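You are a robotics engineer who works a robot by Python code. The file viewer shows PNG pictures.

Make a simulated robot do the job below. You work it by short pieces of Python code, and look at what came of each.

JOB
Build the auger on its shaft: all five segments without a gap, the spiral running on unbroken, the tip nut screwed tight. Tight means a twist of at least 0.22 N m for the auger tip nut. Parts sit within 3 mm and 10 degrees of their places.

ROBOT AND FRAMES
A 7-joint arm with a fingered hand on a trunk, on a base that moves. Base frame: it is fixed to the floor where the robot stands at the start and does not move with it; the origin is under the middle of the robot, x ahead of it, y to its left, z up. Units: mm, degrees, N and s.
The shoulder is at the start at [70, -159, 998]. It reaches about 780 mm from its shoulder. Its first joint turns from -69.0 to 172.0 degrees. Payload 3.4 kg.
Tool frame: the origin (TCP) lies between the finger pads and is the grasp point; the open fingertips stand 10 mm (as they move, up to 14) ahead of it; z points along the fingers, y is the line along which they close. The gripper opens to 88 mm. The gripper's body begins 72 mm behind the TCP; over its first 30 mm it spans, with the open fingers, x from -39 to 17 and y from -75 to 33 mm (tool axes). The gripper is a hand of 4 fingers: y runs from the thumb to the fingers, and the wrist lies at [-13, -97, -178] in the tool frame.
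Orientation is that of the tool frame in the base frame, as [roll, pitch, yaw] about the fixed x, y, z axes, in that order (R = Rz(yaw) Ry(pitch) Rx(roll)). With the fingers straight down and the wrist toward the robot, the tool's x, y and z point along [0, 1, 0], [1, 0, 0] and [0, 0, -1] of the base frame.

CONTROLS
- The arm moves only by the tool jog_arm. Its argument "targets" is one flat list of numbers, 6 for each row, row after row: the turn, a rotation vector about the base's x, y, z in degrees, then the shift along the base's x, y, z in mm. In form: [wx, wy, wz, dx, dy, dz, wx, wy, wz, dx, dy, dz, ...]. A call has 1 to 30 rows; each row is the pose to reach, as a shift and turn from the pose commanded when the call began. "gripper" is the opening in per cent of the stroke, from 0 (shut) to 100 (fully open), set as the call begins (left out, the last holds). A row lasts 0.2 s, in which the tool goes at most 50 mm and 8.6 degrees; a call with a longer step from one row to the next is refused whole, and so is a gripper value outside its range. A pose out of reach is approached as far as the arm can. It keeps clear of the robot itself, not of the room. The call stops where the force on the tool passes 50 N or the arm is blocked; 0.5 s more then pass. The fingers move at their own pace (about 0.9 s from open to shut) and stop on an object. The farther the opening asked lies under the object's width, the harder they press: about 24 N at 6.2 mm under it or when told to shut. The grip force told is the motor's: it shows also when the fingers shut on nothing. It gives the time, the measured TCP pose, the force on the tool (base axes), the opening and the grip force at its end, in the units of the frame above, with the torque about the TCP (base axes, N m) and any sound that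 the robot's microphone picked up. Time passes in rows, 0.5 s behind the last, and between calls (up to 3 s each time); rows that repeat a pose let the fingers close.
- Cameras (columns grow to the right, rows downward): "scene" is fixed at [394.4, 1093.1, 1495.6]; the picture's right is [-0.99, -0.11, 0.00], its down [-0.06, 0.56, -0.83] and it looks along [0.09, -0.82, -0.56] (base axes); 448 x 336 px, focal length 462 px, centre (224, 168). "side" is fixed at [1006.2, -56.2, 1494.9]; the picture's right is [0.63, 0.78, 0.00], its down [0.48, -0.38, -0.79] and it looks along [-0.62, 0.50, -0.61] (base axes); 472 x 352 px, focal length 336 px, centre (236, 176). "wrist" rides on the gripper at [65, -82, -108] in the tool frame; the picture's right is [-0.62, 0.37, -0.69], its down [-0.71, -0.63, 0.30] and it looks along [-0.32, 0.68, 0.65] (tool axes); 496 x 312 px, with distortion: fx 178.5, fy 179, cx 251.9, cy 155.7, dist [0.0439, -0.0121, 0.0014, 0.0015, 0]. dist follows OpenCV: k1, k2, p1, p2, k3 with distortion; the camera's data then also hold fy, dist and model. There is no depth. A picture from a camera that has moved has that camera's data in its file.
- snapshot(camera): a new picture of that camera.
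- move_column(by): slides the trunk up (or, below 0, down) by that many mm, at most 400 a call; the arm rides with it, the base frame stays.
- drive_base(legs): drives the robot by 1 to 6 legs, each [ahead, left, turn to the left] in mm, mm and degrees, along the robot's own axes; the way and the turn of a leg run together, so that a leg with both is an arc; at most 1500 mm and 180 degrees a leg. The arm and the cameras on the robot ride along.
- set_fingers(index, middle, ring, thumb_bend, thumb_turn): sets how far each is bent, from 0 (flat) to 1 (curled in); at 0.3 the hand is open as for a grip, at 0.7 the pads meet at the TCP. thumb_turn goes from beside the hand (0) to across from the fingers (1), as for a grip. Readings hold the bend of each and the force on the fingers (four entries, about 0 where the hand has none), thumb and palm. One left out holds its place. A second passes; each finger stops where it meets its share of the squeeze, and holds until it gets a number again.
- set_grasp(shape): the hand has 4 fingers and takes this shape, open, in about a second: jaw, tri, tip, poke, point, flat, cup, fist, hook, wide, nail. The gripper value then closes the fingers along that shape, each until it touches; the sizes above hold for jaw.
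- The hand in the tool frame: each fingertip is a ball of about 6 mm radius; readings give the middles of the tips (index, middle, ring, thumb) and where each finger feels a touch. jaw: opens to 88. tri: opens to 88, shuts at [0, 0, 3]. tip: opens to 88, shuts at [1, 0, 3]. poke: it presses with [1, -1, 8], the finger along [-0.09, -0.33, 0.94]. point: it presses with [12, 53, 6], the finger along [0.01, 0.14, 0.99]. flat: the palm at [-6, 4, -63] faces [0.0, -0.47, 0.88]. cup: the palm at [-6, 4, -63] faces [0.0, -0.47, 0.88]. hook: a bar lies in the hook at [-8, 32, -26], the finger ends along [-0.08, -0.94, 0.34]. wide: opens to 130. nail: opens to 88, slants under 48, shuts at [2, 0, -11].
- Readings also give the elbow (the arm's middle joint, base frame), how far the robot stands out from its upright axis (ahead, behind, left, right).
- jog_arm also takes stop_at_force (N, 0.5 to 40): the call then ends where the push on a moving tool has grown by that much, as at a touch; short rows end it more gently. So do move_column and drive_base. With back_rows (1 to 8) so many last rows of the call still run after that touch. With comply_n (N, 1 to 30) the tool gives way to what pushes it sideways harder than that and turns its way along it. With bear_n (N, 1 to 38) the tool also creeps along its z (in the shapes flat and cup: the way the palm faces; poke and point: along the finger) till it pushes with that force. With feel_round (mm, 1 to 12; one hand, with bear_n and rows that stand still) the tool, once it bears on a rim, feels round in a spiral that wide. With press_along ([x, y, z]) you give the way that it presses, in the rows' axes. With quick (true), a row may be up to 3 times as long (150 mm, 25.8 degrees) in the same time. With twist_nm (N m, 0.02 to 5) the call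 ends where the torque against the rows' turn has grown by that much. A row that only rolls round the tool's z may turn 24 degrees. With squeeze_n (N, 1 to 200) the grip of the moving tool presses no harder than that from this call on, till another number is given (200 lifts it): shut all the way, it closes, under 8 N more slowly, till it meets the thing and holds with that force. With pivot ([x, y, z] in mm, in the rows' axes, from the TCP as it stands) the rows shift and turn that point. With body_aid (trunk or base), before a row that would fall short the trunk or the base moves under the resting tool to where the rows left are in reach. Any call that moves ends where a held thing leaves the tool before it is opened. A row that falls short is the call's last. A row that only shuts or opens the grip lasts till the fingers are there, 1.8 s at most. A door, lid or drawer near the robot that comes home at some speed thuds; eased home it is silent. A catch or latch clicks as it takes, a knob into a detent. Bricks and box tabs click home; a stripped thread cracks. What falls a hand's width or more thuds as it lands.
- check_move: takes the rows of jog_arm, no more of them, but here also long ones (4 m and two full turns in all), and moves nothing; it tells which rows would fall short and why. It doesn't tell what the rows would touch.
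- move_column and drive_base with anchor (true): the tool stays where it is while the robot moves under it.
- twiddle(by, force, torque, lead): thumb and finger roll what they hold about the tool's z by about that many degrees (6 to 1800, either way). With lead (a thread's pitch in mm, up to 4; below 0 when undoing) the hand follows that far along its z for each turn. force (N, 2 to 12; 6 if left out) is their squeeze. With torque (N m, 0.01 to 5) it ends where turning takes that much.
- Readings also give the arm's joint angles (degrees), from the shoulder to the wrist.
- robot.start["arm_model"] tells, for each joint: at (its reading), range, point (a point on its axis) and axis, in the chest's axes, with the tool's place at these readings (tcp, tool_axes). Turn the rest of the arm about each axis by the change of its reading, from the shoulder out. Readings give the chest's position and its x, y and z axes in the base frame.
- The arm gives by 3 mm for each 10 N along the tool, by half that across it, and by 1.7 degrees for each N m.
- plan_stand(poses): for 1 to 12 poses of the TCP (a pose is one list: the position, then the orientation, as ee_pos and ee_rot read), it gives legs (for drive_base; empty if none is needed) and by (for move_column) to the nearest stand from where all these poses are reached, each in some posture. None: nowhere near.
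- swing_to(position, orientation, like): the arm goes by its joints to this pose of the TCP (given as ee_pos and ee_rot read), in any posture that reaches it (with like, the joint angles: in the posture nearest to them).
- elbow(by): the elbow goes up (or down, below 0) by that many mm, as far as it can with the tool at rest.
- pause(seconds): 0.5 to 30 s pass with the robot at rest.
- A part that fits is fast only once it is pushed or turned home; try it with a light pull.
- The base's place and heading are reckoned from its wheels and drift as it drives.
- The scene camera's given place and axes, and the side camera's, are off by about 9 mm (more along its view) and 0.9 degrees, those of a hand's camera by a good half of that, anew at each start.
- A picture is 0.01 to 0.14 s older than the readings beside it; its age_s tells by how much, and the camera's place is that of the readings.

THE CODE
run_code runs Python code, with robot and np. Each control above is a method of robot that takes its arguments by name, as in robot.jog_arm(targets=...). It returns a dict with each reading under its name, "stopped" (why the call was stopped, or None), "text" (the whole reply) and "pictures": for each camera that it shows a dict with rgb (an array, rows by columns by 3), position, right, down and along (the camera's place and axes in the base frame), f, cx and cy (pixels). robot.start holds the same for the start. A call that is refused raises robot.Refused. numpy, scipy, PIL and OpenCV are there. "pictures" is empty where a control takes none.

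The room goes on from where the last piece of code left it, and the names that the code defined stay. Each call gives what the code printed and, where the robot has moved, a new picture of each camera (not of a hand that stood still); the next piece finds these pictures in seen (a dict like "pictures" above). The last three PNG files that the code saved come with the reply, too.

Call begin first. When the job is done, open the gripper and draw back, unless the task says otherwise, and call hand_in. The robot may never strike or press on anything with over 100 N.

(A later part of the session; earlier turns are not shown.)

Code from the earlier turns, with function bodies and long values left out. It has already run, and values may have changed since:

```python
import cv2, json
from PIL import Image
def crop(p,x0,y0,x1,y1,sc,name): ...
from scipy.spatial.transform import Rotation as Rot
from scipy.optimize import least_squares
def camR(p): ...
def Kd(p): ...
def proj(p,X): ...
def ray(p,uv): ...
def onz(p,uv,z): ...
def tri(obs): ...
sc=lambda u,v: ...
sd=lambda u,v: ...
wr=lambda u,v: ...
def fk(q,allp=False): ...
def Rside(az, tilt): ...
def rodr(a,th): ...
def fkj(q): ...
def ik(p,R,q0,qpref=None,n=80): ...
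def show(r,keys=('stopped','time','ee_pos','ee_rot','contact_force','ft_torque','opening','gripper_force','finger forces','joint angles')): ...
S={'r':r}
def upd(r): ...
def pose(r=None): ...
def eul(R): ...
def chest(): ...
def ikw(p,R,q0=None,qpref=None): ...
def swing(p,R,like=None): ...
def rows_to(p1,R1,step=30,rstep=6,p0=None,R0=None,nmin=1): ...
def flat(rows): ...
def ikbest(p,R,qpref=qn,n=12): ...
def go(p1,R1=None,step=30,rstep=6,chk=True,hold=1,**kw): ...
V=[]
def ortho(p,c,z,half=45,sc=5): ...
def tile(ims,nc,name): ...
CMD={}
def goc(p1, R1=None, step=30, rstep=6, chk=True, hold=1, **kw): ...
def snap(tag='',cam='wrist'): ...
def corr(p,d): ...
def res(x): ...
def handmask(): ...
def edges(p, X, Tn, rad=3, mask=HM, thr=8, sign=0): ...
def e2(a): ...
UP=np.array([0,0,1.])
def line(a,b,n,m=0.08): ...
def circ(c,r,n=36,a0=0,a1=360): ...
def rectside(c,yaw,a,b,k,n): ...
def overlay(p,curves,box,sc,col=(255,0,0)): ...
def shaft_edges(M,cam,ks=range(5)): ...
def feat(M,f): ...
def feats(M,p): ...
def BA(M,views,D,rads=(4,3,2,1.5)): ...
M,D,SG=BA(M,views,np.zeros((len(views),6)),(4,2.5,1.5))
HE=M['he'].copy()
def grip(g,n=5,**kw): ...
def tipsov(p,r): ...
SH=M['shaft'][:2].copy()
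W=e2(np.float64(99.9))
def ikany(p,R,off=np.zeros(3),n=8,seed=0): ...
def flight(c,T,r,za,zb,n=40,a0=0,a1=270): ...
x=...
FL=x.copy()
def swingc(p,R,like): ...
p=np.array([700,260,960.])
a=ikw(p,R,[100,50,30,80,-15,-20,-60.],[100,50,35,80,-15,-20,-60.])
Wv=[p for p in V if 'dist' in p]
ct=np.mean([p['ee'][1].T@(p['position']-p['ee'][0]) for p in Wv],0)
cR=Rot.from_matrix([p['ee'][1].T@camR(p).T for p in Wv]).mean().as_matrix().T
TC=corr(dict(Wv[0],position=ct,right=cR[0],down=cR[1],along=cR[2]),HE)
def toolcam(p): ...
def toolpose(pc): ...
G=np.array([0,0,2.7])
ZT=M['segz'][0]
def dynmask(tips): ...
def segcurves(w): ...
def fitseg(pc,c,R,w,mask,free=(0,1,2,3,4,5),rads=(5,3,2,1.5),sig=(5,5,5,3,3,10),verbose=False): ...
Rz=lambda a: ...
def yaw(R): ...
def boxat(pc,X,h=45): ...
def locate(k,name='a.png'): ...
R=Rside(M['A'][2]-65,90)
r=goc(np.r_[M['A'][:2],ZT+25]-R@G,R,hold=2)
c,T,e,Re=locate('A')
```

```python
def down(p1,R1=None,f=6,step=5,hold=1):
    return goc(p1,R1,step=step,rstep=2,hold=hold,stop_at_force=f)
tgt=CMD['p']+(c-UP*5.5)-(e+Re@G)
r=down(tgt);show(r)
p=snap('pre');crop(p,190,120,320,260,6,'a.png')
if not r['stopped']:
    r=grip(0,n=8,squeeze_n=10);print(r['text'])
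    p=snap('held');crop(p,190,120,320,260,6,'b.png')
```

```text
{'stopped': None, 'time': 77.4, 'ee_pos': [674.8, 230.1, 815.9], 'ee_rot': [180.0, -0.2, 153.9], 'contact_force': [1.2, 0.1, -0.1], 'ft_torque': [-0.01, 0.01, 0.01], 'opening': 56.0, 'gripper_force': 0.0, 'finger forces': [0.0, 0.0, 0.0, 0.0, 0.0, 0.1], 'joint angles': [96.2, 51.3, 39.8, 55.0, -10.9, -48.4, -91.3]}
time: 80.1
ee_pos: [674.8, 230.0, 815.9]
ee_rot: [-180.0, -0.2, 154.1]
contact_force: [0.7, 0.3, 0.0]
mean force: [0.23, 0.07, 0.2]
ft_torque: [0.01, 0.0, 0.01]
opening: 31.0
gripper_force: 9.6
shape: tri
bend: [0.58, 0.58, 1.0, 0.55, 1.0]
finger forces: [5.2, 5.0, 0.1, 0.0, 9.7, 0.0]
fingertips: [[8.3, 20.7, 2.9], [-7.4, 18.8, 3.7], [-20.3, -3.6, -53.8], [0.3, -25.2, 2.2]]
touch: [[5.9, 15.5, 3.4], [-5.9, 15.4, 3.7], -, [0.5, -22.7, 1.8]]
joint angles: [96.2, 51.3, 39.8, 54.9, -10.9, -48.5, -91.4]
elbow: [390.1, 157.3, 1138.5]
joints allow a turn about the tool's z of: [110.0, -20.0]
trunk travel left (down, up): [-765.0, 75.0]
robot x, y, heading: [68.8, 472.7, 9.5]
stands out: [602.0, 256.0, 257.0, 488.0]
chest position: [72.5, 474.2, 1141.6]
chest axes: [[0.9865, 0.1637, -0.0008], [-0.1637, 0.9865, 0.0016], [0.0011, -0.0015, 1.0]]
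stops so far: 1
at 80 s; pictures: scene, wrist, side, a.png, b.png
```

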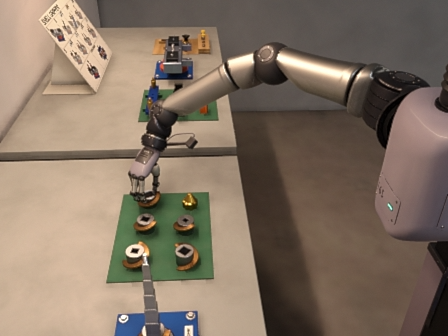

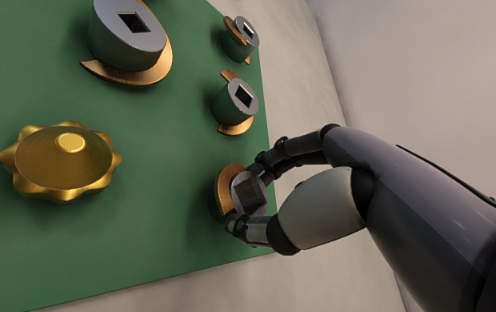

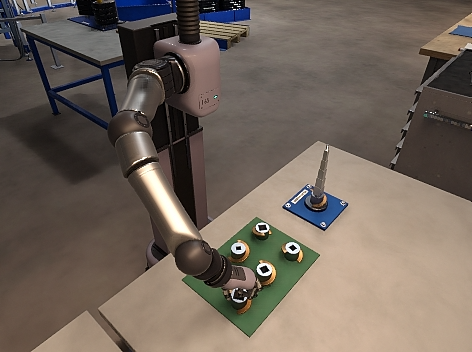

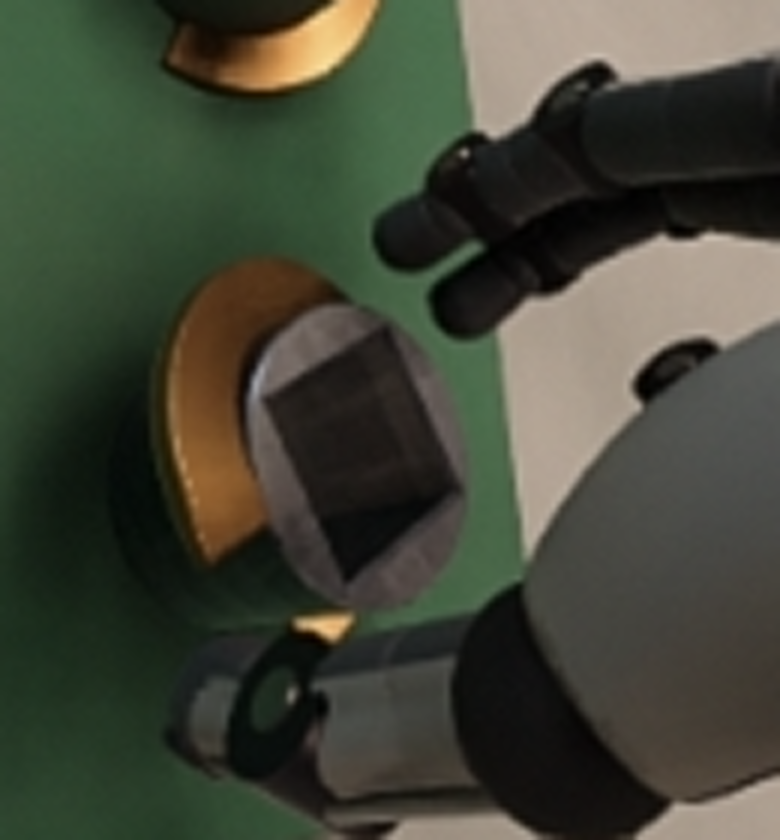

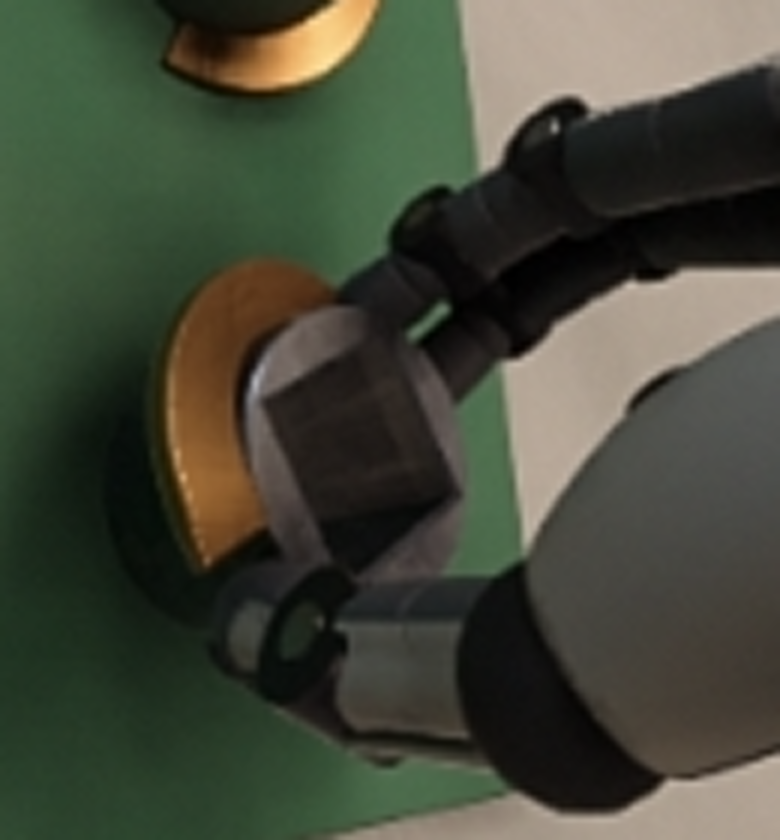

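```python
def held(k,c0,R0,name='a.png',**kw):
    p=snap('held'+k);pt=toolcam(p);m=dynmask(S['r']['fingertips'])
    c,R,info,cv=fitseg(pt,c0,R0,M[k][3],m,**kw)
    Rw=CMD['R']@R
    print(k,'in tool',c,'axis(world)',np.degrees(Rw[:2,2]),'T',round(yaw(Rw),1),info)
    if name:Image.fromarray(overlay(pt,cv,boxat(pt,c,55),7)).save(name)
    return c,R
c0=CMD['R'].T@(UP*5.5)+G;R0=CMD['R'].T@Rz(T)
hc,hR=held('A',c0,R0)
r=goc(CMD['p']+UP*15,step=5,hold=3);show(r);print(r.get('mean force'),r['touch'])
hc,hR=held('A',hc,hR,'b.png')
R1=Rside(45,90)
print(robot.check_move(targets=flat(rows_to(CMD['p'],R1,30,6,CMD['p'],CMD['R'])))['text'])
```

```text
A in tool [ 0.04 -0.24  0.05] axis(world) [-0.02 -1.22] T 221.6 {'n': 51, 'inl': 44, 'med': 0.13, 'sd': array([0.55, 0.1 , 0.59, 0.49, 0.56, 1.02])}
{'stopped': None, 'time': 81.4, 'ee_pos': [675.5, 230.4, 829.8], 'ee_rot': [-180.0, -0.2, 153.8], 'contact_force': [-0.5, -0.5, -1.7], 'ft_torque': [0.0, -0.02, 0.0], 'opening': 31.1, 'gripper_force': 9.6, 'finger forces': [4.9, 4.8, 0.1, 0.1, 9.7, 0.0], 'joint angles': [99.5, 52.1, 38.4, 57.0, -12.3, -48.8, -89.5]}
[-0.09, 0.08, -1.97] [[5.9, 16.0, 2.2], [-6.9, 15.2, 2.9], None, [0.3, -22.1, 2.8]]
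A in tool [ 1.02 -2.76 -2.67] axis(world) [-0.09 -0.26] T 218.0 {'n': 55, 'inl': 46, 'med': 0.13, 'sd': array([0.62, 0.14, 0.66, 0.44, 0.73, 0.89])}
every row is in reach
fingertips at the last pose, as now bent (base frame): [[692.0, 221.0, 827.0], [681.0, 211.0, 827.0], [655.0, 218.0, 884.0], [655.0, 248.0, 828.0]]
at 81 s; pictures: scene, wrist, side, a.png, b.png
```

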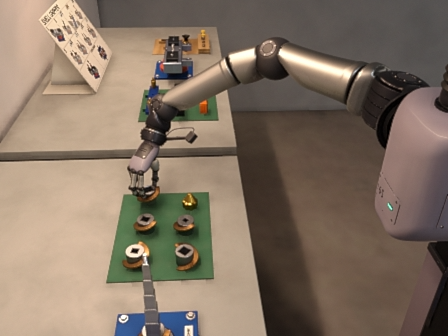

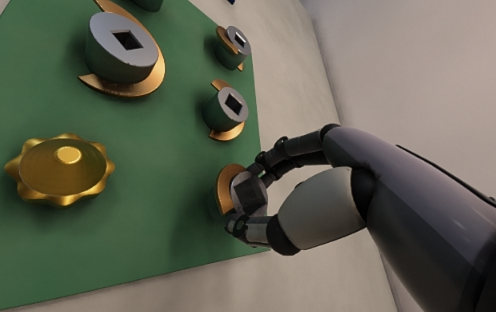

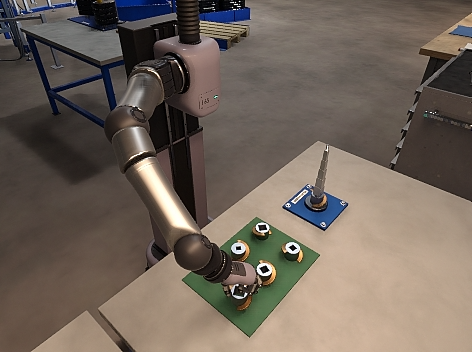

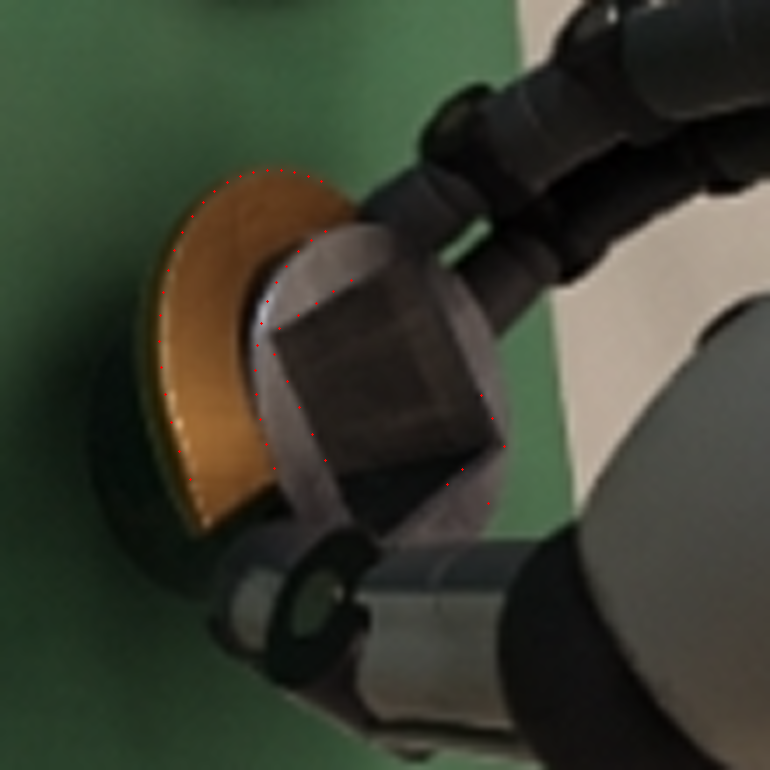

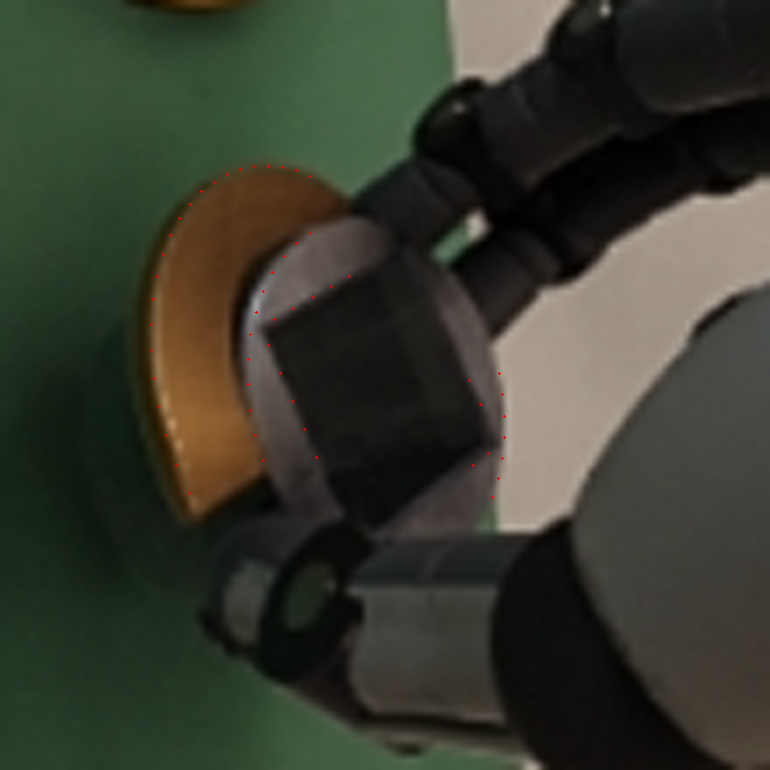

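```python
def setdown(k,az,xy=None,lift=15):
    R1=Rside(az,90)
    p=CMD['p'].copy()
    if xy is not None:p[:2]=xy
    r=goc(p,R1,hold=2);show(r)
    if r['stopped']:return r
    goc(CMD['p']-UP*(lift-4),step=4)
    r=goc(CMD['p']-UP*4.6,step=1,hold=3);print('down',r.get('mean force'),r['ee_pos'])
    return r
r=setdown('A',45)
```

```text
{'stopped': None, 'time': 85.7, 'ee_pos': [674.1, 229.6, 830.9], 'ee_rot': [179.9, 0.1, 45.0], 'contact_force': [-0.2, 0.9, -2.1], 'ft_torque': [0.03, 0.01, 0.0], 'opening': 29.7, 'gripper_force': 9.7, 'finger forces': [5.4, 4.2, 0.0, 0.0, 9.6, 0.0], 'joint angles': [109.1, -13.1, -35.6, 88.3, 55.1, -7.2, 6.6]}
down [-0.18, -0.27, 0.26] [673.4, 229.8, 814.7]
at 89 s; pictures: scene, wrist, side
```

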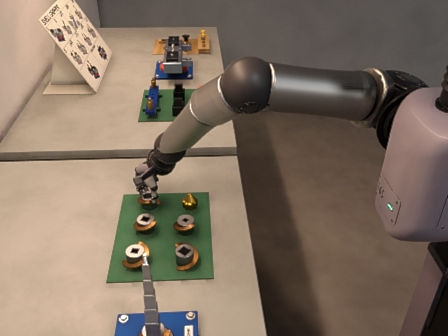

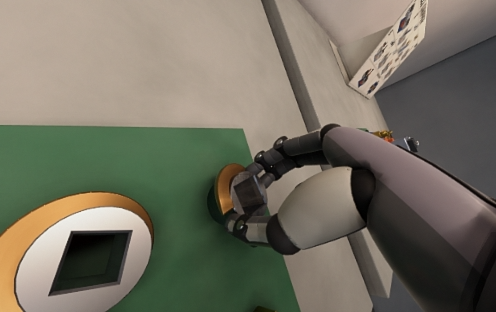

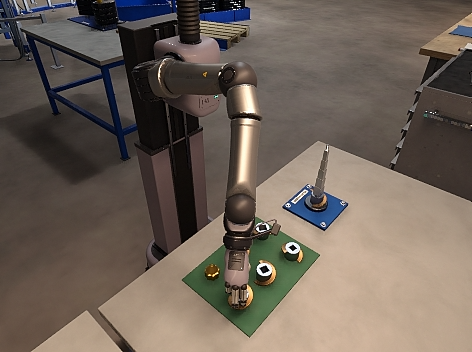

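```python
r=grip(66,n=6);r=goc(CMD['p']+UP*30,step=10,hold=2)
M['A'][:2]=CMD['p'][:2]+(CMD['R']@[0,-3,0])[:2];M['A'][2]=110
c,T,e,Re=locate('A');M['A'][:2]=c[:2];M['A'][2]=T
goc(CMD['p']+UP*90)
R=Rside(T-65,55);p=np.r_[c[:2],940]
a=ikw(p,R,[109,56,22,97,12,38,-5.],[100,56,35,97,12,38,-5.]);print(a[:2])
if a[1]<1:
    r=swingc(p,R,a[0]);show(r)
    r=goc(np.r_[c[:2],ZT+25]-R@G,R,hold=2);show(r)
    c,T,e,Re=locate('A','b.png')
```

```text
A world [671.79 232.51 816.16] T 107.9 {'n': 95, 'inl': 65, 'med': 0.27, 'sd': array([0.32, 0.1 , 0.44, 0.34])} tool [672.4  230.75 843.45] cmd [673.01 229.68 844.56]
(array([146.51,  48.56,  -1.05, 110.2 ,  32.17,  29.34, -16.92]), np.float64(3.293253999906877e-13))
{'stopped': None, 'time': 95.5, 'ee_pos': [672.1, 231.8, 940.8], 'ee_rot': [-180.0, -35.0, 42.6], 'contact_force': [0.7, -0.6, 0.6], 'ft_torque': [-0.01, 0.02, -0.01], 'opening': 59.9, 'gripper_force': 0.0, 'finger forces': [0.1, 0.0, 0.0, 0.0, 0.1, 0.1], 'joint angles': [146.1, 46.7, -1.8, 109.7, 31.7, 28.4, -14.6]}
{'stopped': None, 'time': 96.8, 'ee_pos': [672.0, 231.6, 844.5], 'ee_rot': [-180.0, -35.0, 42.6], 'contact_force': [-0.4, -0.5, -0.1], 'ft_torque': [0.0, 0.02, 0.03], 'opening': 59.9, 'gripper_force': 0.1, 'finger forces': [0.0, 0.0, 0.0, 0.1, 0.0, 0.1], 'joint angles': [122.4, 54.2, 12.1, 102.5, 14.5, 34.1, -5.7]}
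A world [671.3  232.33 816.37] T 109.2 {'n': 75, 'inl': 74, 'med': 0.07, 'sd': array([0.19, 0.15, 0.38, 0.61])} tool [671.25 232.19 843.93] cmd [670.66 231.46 843.93]
at 97 s; pictures: scene, wrist, side, a.png, b.png
```

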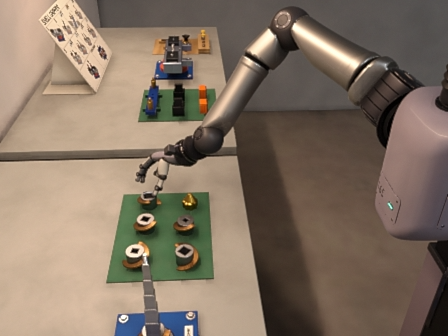

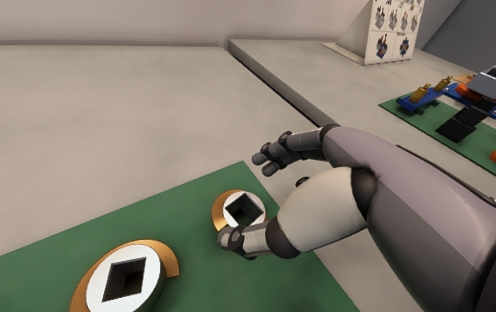

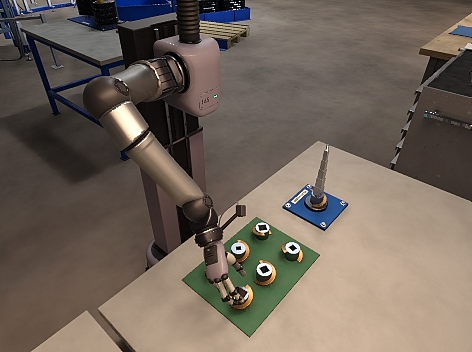

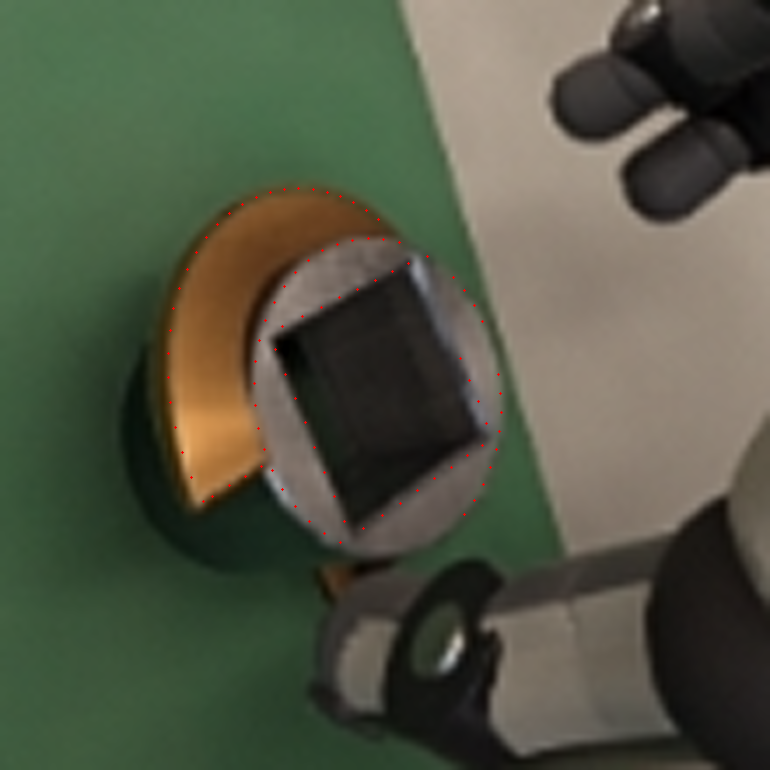

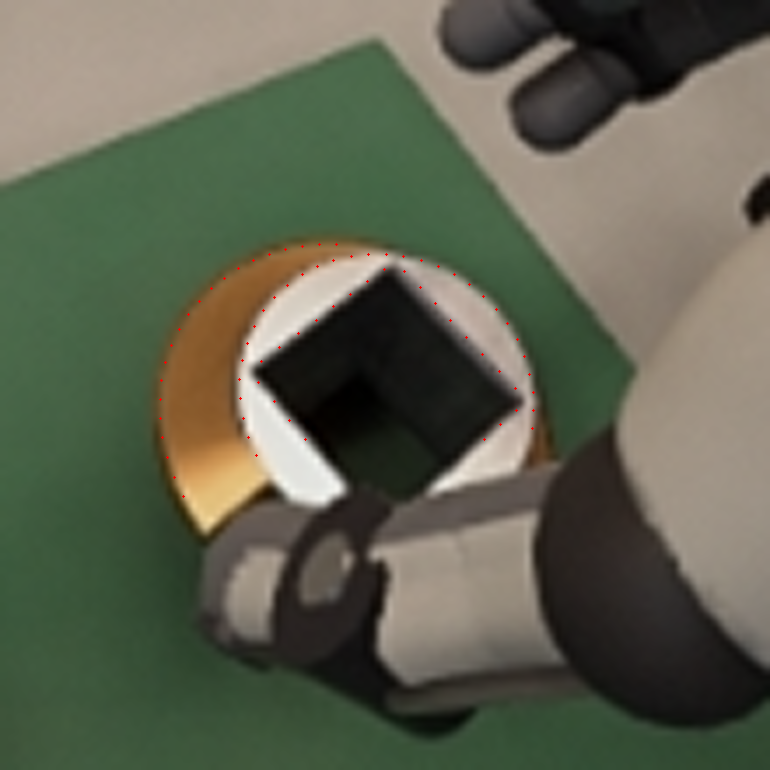

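```python
def pick(k,c,T,e,Re,dz=7.5,az=None,t=None,sq=14):
    R=CMD['R'] if az is None else Rside(az,t)
    off=CMD['p']-e
    tgt=c-UP*dz-R@G+off
    r=down(tgt,R);show(r,('stopped','ee_pos','contact_force','finger forces'))
    if r['stopped']:return None
    p=snap('pre');pc=toolcam(p)
    c0=R.T@(UP*dz)+G;R0=R.T@Rz(T)
    c1,R1,info,cv=fitseg(pc,c0,R0,M[k][3],dynmask(r['fingertips']),free=(0,1,2,5),sig=(2,2,1,3,3,3))
    print('pre',c1,'expected',c0,round(yaw(R@R1),1),info)
    r=grip(0,n=8,squeeze_n=sq);print(r['finger forces'],r['fingertips'],r['touch'],r['opening'],r.get('mean force'))
    h0=held(k,c1,R1,'a.png',sig=(1.5,1.5,1,3,3,5))
    r=goc(CMD['p']+UP*25,step=6,hold=3);print(r.get('mean force'),r['touch'])
    return held(k,*h0,'b.png',sig=(1.5,1.5,1,3,3,5))
H=pick('A',c,T,e,Re,7.5,T-65,55)
```

```text
{'stopped': None, 'ee_pos': [670.0, 231.2, 811.0], 'contact_force': [-0.2, -0.4, 0.6], 'finger forces': [0.0, 0.1, 0.2, 0.0, 0.0, 0.0]}
pre [ 4.5  -0.14 -4.67] expected [ 4.3   0.   -3.44] 109.3 {'n': 89, 'inl': 81, 'med': 0.09, 'sd': array([0.13, 0.1 , 0.25, 0.24])}
[8.0, 6.5, 0.0, 0.1, 13.3, 0.0] [[6.7, 21.0, 3.4], [-7.1, 28.0, 2.9], [-20.9, -3.8, -55.1], [0.3, -23.5, 2.4]] [[7.0, 18.2, 3.4], [-6.9, 28.2, 10.3], None, [0.6, -19.6, 3.0]] 34.4 [0.25, -0.57, 0.65]
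A in tool [ 4.26 -0.09 -3.89] axis(world) [-0.39  0.21] T 110.0 {'n': 65, 'inl': 61, 'med': 0.07, 'sd': array([0.16, 0.11, 0.32, 0.38, 0.61, 0.39])}
STOPPED stopped in row 7: the held thing left the tool; the commanded pose is now the measured one
Traceback (most recent call last):
  File "code28", line 16, in <module>
    H=pick('A',c,T,e,Re,7.5,T-65,55)
  File "code28", line 14, in pick
    r=goc(CMD['p']+UP*25,step=6,hold=3);print(r.get('mean force'),r['touch'])
                                                                  ~^^^^^^^^^
KeyError: 'touch'
at 104 s; pictures: scene, wrist, side, a.png
```

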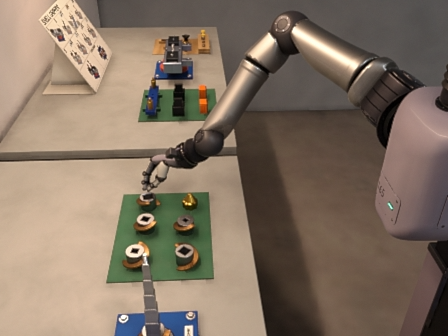

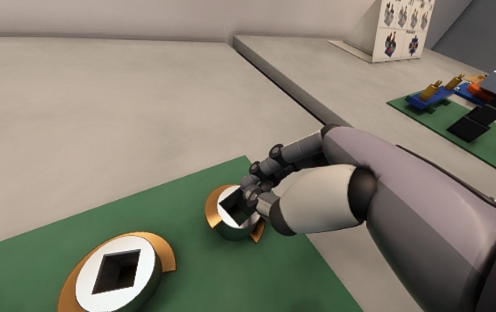

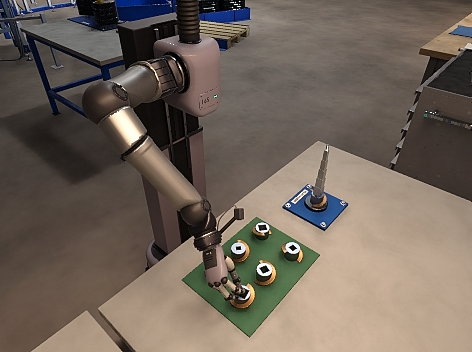

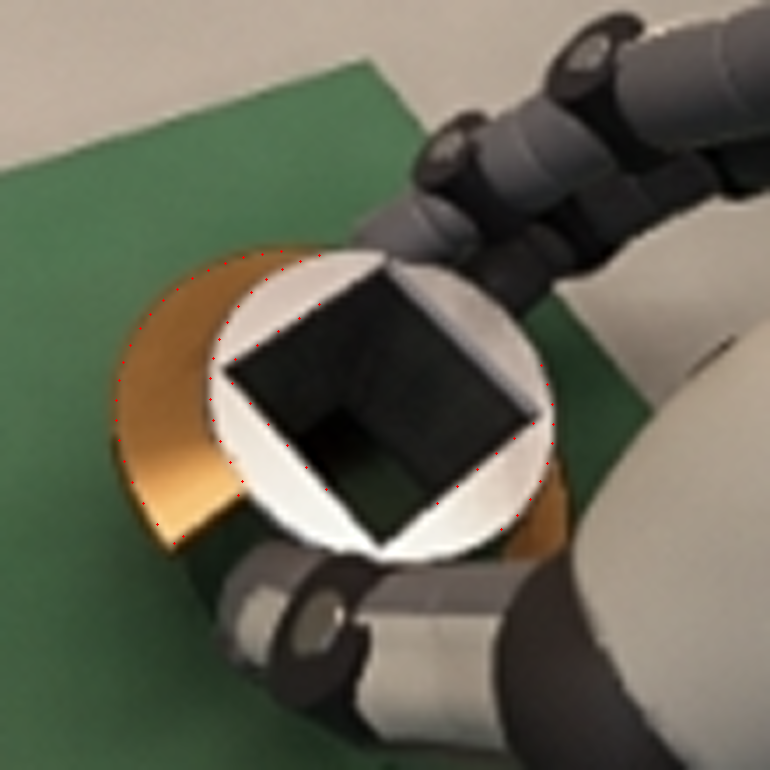

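```python
print(S['r']['text'])
goc(CMD['p']+UP*12,step=6)
r=grip(66,n=6)
R=Rside(109-72,60)
r=goc(np.r_[c[:2],ZT+25]-R@G,R,hold=2)
c,T,e,Re=locate('A','b.png');M['A'][:2]=c[:2];M['A'][2]=T
```

```text
time: 103.4
ee_pos: [669.7, 229.8, 834.2]
ee_rot: [-179.6, -35.0, 44.1]
contact_force: [-0.7, -0.4, 0.8]
mean force: [-0.04, -0.73, 0.51]
ft_torque: [-0.03, -0.01, 0.02]
opening: 12.2
gripper_force: 14.0
shape: tri
bend: [0.71, 0.68, 1.0, 0.77, 1.0]
finger forces: [0.1, 0.0, 0.0, 0.0, 0.0, 0.1]
fingertips: [[7.2, 5.1, 2.6], [-8.1, 11.2, 1.1], [-20.9, -3.8, -55.1], [1.0, -0.6, -0.6]]
joint angles: [119.9, 55.7, 14.0, 101.0, 12.1, 32.8, -6.2]
elbow: [357.2, 130.6, 1199.5]
joints allow a turn about the tool's z of: [160.0, -40.0]
trunk travel left (down, up): [-764.0, 76.0]
robot x, y, heading: [68.8, 472.7, 9.5]
stands out: [571.0, 256.0, 257.0, 460.0]
chest position: [71.7, 473.3, 1141.3]
chest axes: [[0.9865, 0.1637, -0.0006], [-0.1637, 0.9865, 0.0016], [0.0008, -0.0015, 1.0]]
stops so far: 1
stopped in row 7: the held thing left the tool; the commanded pose is now the measured one
A world [673.12 236.09 817.65] T 112.8 {'n': 74, 'inl': 74, 'med': 0.09, 'sd': array([0.19, 0.12, 0.38, 0.67])} tool [672.18 232.56 845.14] cmd [670.22 231.51 844.06]
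at 109 s; pictures: scene, wrist, side, b.png
```

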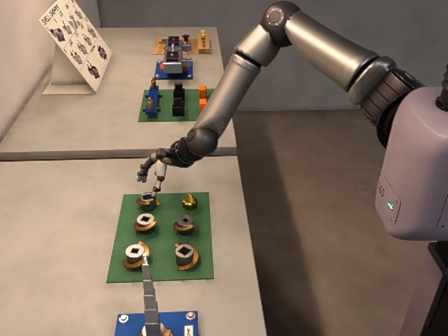

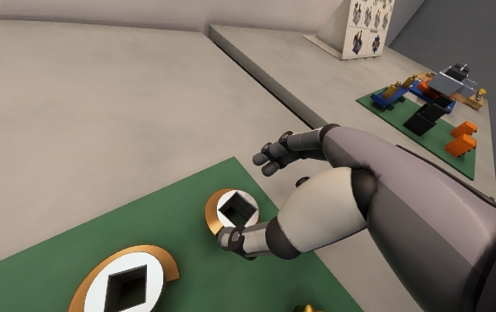

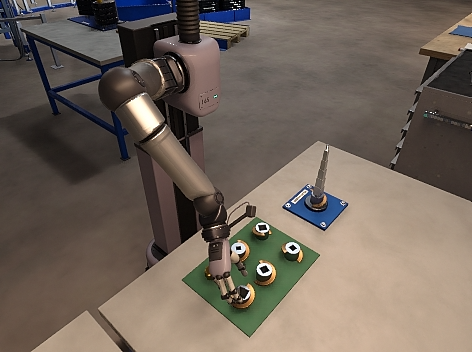

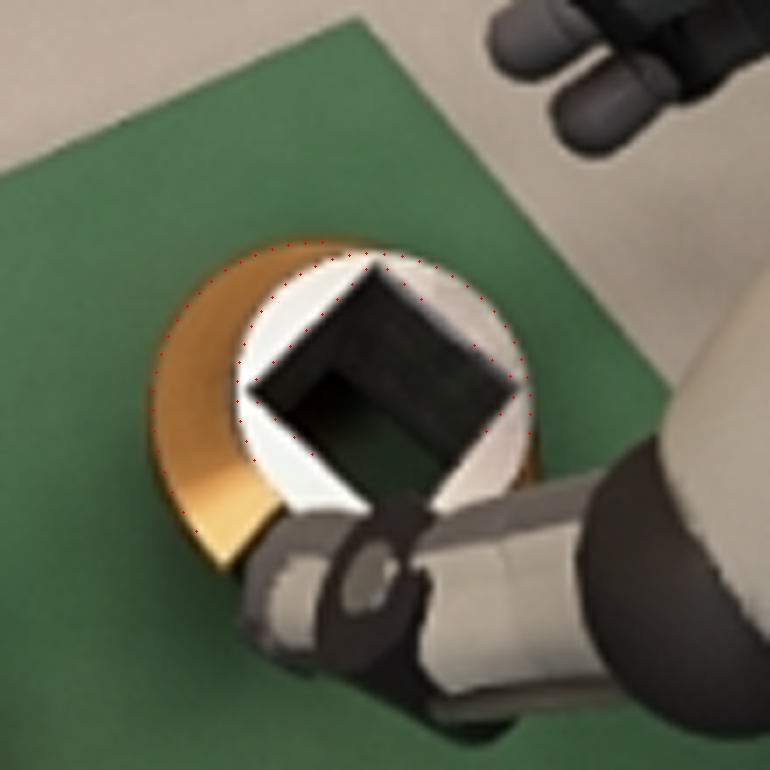

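```python
def pregrip(k,c,T,e,Re,dz,az,t):
    R=Rside(az,t)
    tgt=c-UP*dz-R@G+(CMD['p']-e)
    r=down(tgt+UP*1.5,R,hold=2);show(r,('stopped','ee_pos','contact_force','finger forces'))
    if r['stopped']:return None
    c0=R.T@(UP*dz)+G;R1=R.T@Rz(T);c1=c0-R.T@UP*1.5
    for it in range(3):
        p=snap('pre');pc=toolcam(p)
        c1,R1,info,cv=fitseg(pc,c1,R1,M[k][3],dynmask(r['fingertips']),free=(0,1,2,5),sig=(2,2,2,3,3,3),rads=(3,2,1.5))
        d=R@(c1-c0);print('pre: off (world)',d,'T',round(yaw(R@R1),1),info)
        if abs(d[2])<0.4 and np.linalg.norm(d)<1 or it==2:break
        r=goc(CMD['p']+d,hold=2);c1=c0
    Image.fromarray(overlay(pc,cv,boxat(pc,c1,55),7)).save('a.png')
    return c1,R1
def close(k,h,sq=12):
    r=grip(0,n=8,squeeze_n=sq);print(r['finger forces'],r['fingertips'],r.get('touch'),r['opening'],r.get('mean force'))
    h=held(k,*h,'b.png',sig=(1.5,1.5,1,3,3,5));tch(h);return h
def tch(h):
    for nm,t_ in zip('imrt',S['r'].get('touch') or []):
        if t_ is not None:
            l=h[1].T@(np.array(t_)-h[0]);print('  ',nm,'r %.1f alpha %.0f z %.1f'%(np.hypot(l[0],l[1]),(np.degrees(np.arctan2(l[1],l[0]))+270)%360,l[2]))
H=pregrip('A',c,T,e,Re,5.8,T-71,60)
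if H: H=close('A',H)
```

```text
{'stopped': None, 'ee_pos': [672.2, 234.8, 813.6], 'contact_force': [0.3, 0.3, 0.8], 'finger forces': [0.0, 0.0, 0.0, 0.1, 0.1, 0.0]}
pre: off (world) [-0.24  0.42 -0.87] T 112.5 {'n': 95, 'inl': 91, 'med': 0.1, 'sd': array([0.14, 0.06, 0.24, 0.4 ])}
pre: off (world) [ 0.11  0.16 -0.9 ] T 112.3 {'n': 94, 'inl': 91, 'med': 0.07, 'sd': array([0.13, 0.06, 0.22, 0.28])}
pre: off (world) [ 0.6  -1.05 -0.07] T 112.4 {'n': 94, 'inl': 89, 'med': 0.08, 'sd': array([0.14, 0.06, 0.23, 0.26])}
[6.2, 5.6, 0.0, 0.0, 11.2, 0.0] [[6.4, 21.3, 3.3], [-7.3, 22.2, 3.3], [-20.8, -4.8, -54.9], [0.4, -23.1, 1.2]] [[6.9, 18.6, 2.5], [-5.8, 19.2, 3.2], None, [-0.6, -18.9, 1.7]] 32.5 [0.31, -0.08, -0.1]
A in tool [ 2.69  0.22 -2.71] axis(world) [-0.05  0.39] T 113.0 {'n': 63, 'inl': 62, 'med': 0.08, 'sd': array([0.17, 0.08, 0.31, 0.43, 0.65, 0.63])}
   i r 19.4 alpha 128 z -2.5
   m r 19.4 alpha 96 z -9.5
   t r 19.2 alpha 291 z -5.4
at 115 s; pictures: scene, wrist, side, a.png, b.png
```

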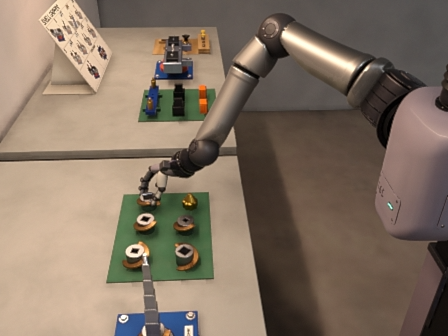

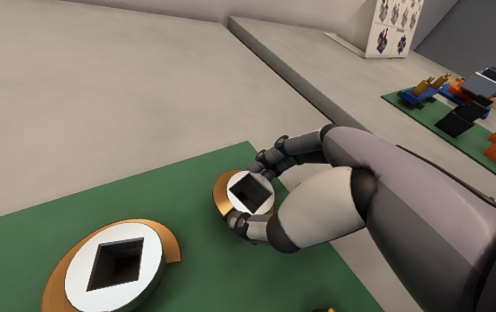

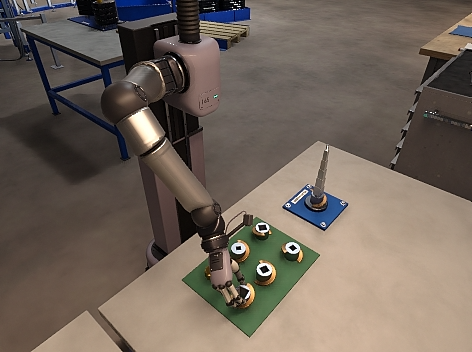

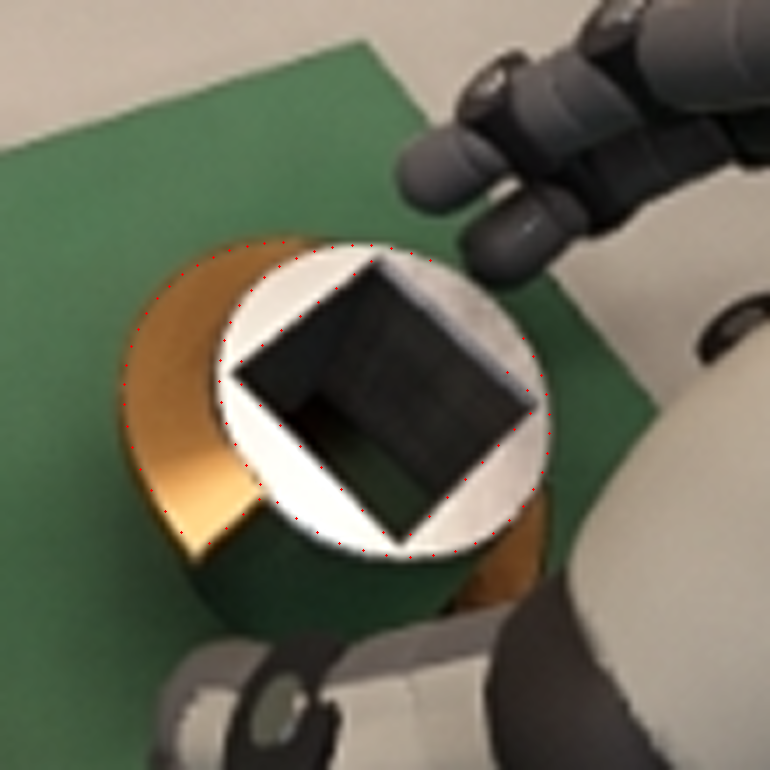

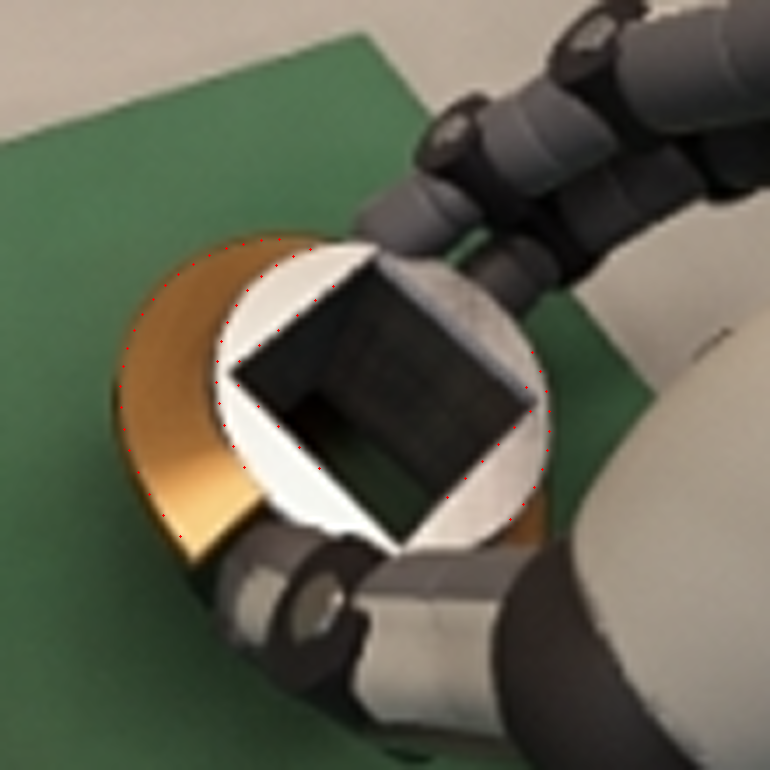

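```python
def lift(k,h,dz=10,name='a.png'):
    r=goc(CMD['p']+UP*dz,step=4,hold=4);print(r.get('mean force'),r['finger forces'],r['opening'])
    h=held(k,*h,name,sig=(1.5,1.5,1,3,3,5));tch(h);return h
H=lift('A',H)
r=upd(robot.pause(seconds=3));print(r['finger forces'],r['opening'])
H=held('A',*H,'b.png',sig=(1.5,1.5,1,3,3,5));tch(H)
```

```text
[0.3, 0.2, -1.59] [5.8, 5.5, 0.0, 0.0, 11.2, 0.0] 32.4
A in tool [ 2.41  0.25 -2.56] axis(world) [-0.87 -0.67] T 113.2 {'n': 61, 'inl': 61, 'med': 0.07, 'sd': array([0.17, 0.08, 0.3 , 0.39, 0.58, 0.63])}
   i r 19.0 alpha 127 z -3.1
   m r 18.3 alpha 95 z -10.1
   t r 19.1 alpha 289 z -5.0
[5.6, 5.7, 0.0, 0.1, 11.3, 0.1] 32.4
A in tool [ 2.27  0.15 -2.58] axis(world) [-0.24 -0.47] T 112.3 {'n': 59, 'inl': 56, 'med': 0.07, 'sd': array([0.18, 0.08, 0.32, 0.46, 0.67, 0.77])}
   i r 18.7 alpha 128 z -3.2
   m r 18.5 alpha 93 z -9.0
   t r 20.6 alpha 289 z -5.0
at 120 s; pictures: scene, wrist, side, a.png, b.png
```

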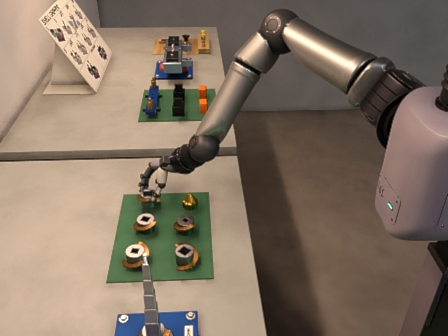

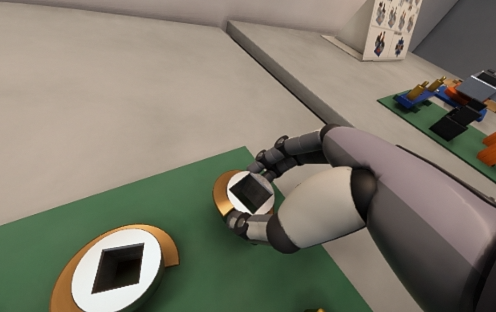

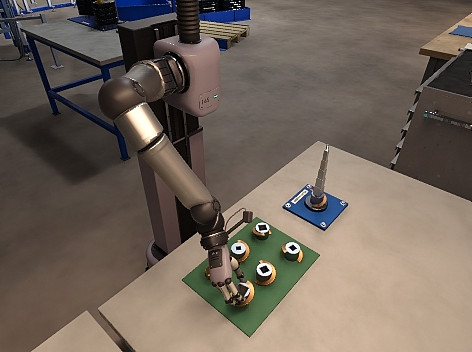

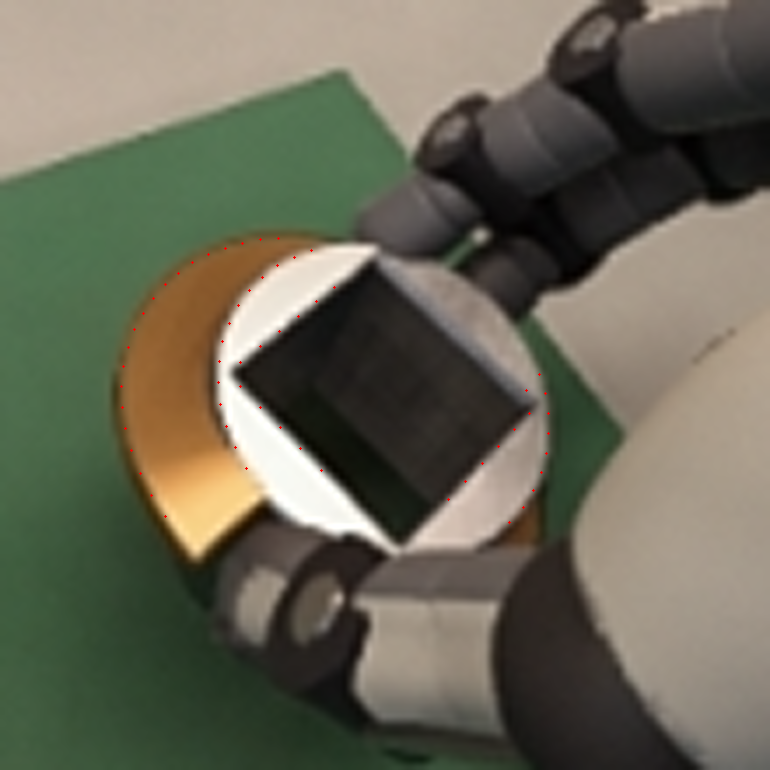

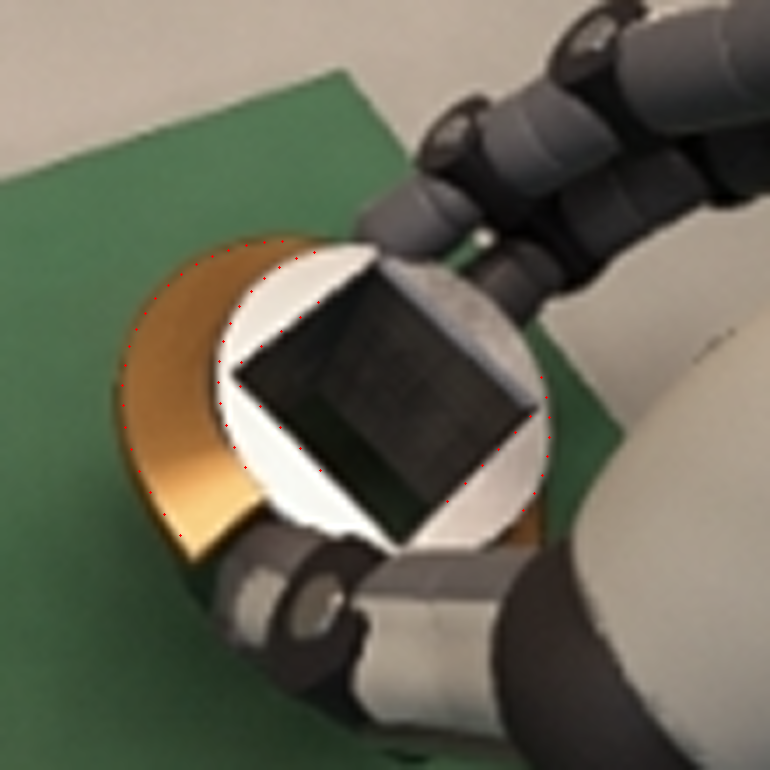

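```python
YAW=9.9;Z0=836.
TT={'A':YAW+90,'E':YAW,'B':YAW+270,'C':YAW+180,'D':YAW+90}
def toolfor(h,ctop,T):
    R=Rz(T)@h[1].T;return np.array(ctop)-R@h[0],R
p1,R1=toolfor(H,np.r_[SH,1062],TT['A']);print(p1,eul(R1))
a=rows_to(np.r_[CMD['p'][:2],1000],CMD['R'],100,20,CMD['p'],CMD['R'])
w=Rot.from_matrix(R1@CMD['R'].T).as_rotvec(degrees=True)
rows=a+[np.r_[w,np.r_[640,480,1060]-CMD['p']],np.r_[w,p1-CMD['p']],np.r_[w,p1-UP*195-CMD['p']]]
t_=robot.check_move(targets=flat(rows))['text'];print(t_)
if 'every row' in t_:
    goc(np.r_[CMD['p'][:2]+[0,40],960],step=20,hold=0)
    goc([640,480,1060],R1,step=25,hold=0)
    r=goc(p1,R1,step=20,hold=3);show(r)
    H=held('A',*H,'b.png',sig=(1.5,1.5,1,3,3,5));tch(H)
```

```text
[ 561.87  626.83 1058.64] [179.78033309234436, -29.509981197637376, 29.565015686816448]
every row is in reach
fingertips at the last pose, as now bent (base frame): [[579.0, 613.0, 865.0], [569.0, 606.0, 857.0], [521.0, 609.0, 901.0], [552.0, 648.0, 862.0]]
{'stopped': None, 'time': 126.6, 'ee_pos': [562.3, 629.4, 1059.4], 'ee_rot': [179.8, -29.6, 29.5], 'contact_force': [-0.1, -0.2, -1.7], 'ft_torque': [-0.02, -0.01, 0.0], 'opening': 32.3, 'gripper_force': 11.8, 'finger forces': [5.7, 5.8, 0.0, 0.0, 11.2, 0.0], 'joint angles': [145.7, -12.2, 46.7, 94.3, 109.0, 69.6, -17.5]}
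A in tool [ 2.5  -0.46 -3.4 ] axis(world) [-2.66 -0.77] T 101.9 {'n': 56, 'inl': 49, 'med': 0.16, 'sd': array([0.33, 0.14, 0.6 , 0.52, 0.72, 0.86])}
   i r 18.8 alpha 125 z -4.9
   m r 19.4 alpha 90 z -10.3
   t r 19.6 alpha 290 z -6.1
at 127 s; pictures: scene, wrist, side, b.png
```

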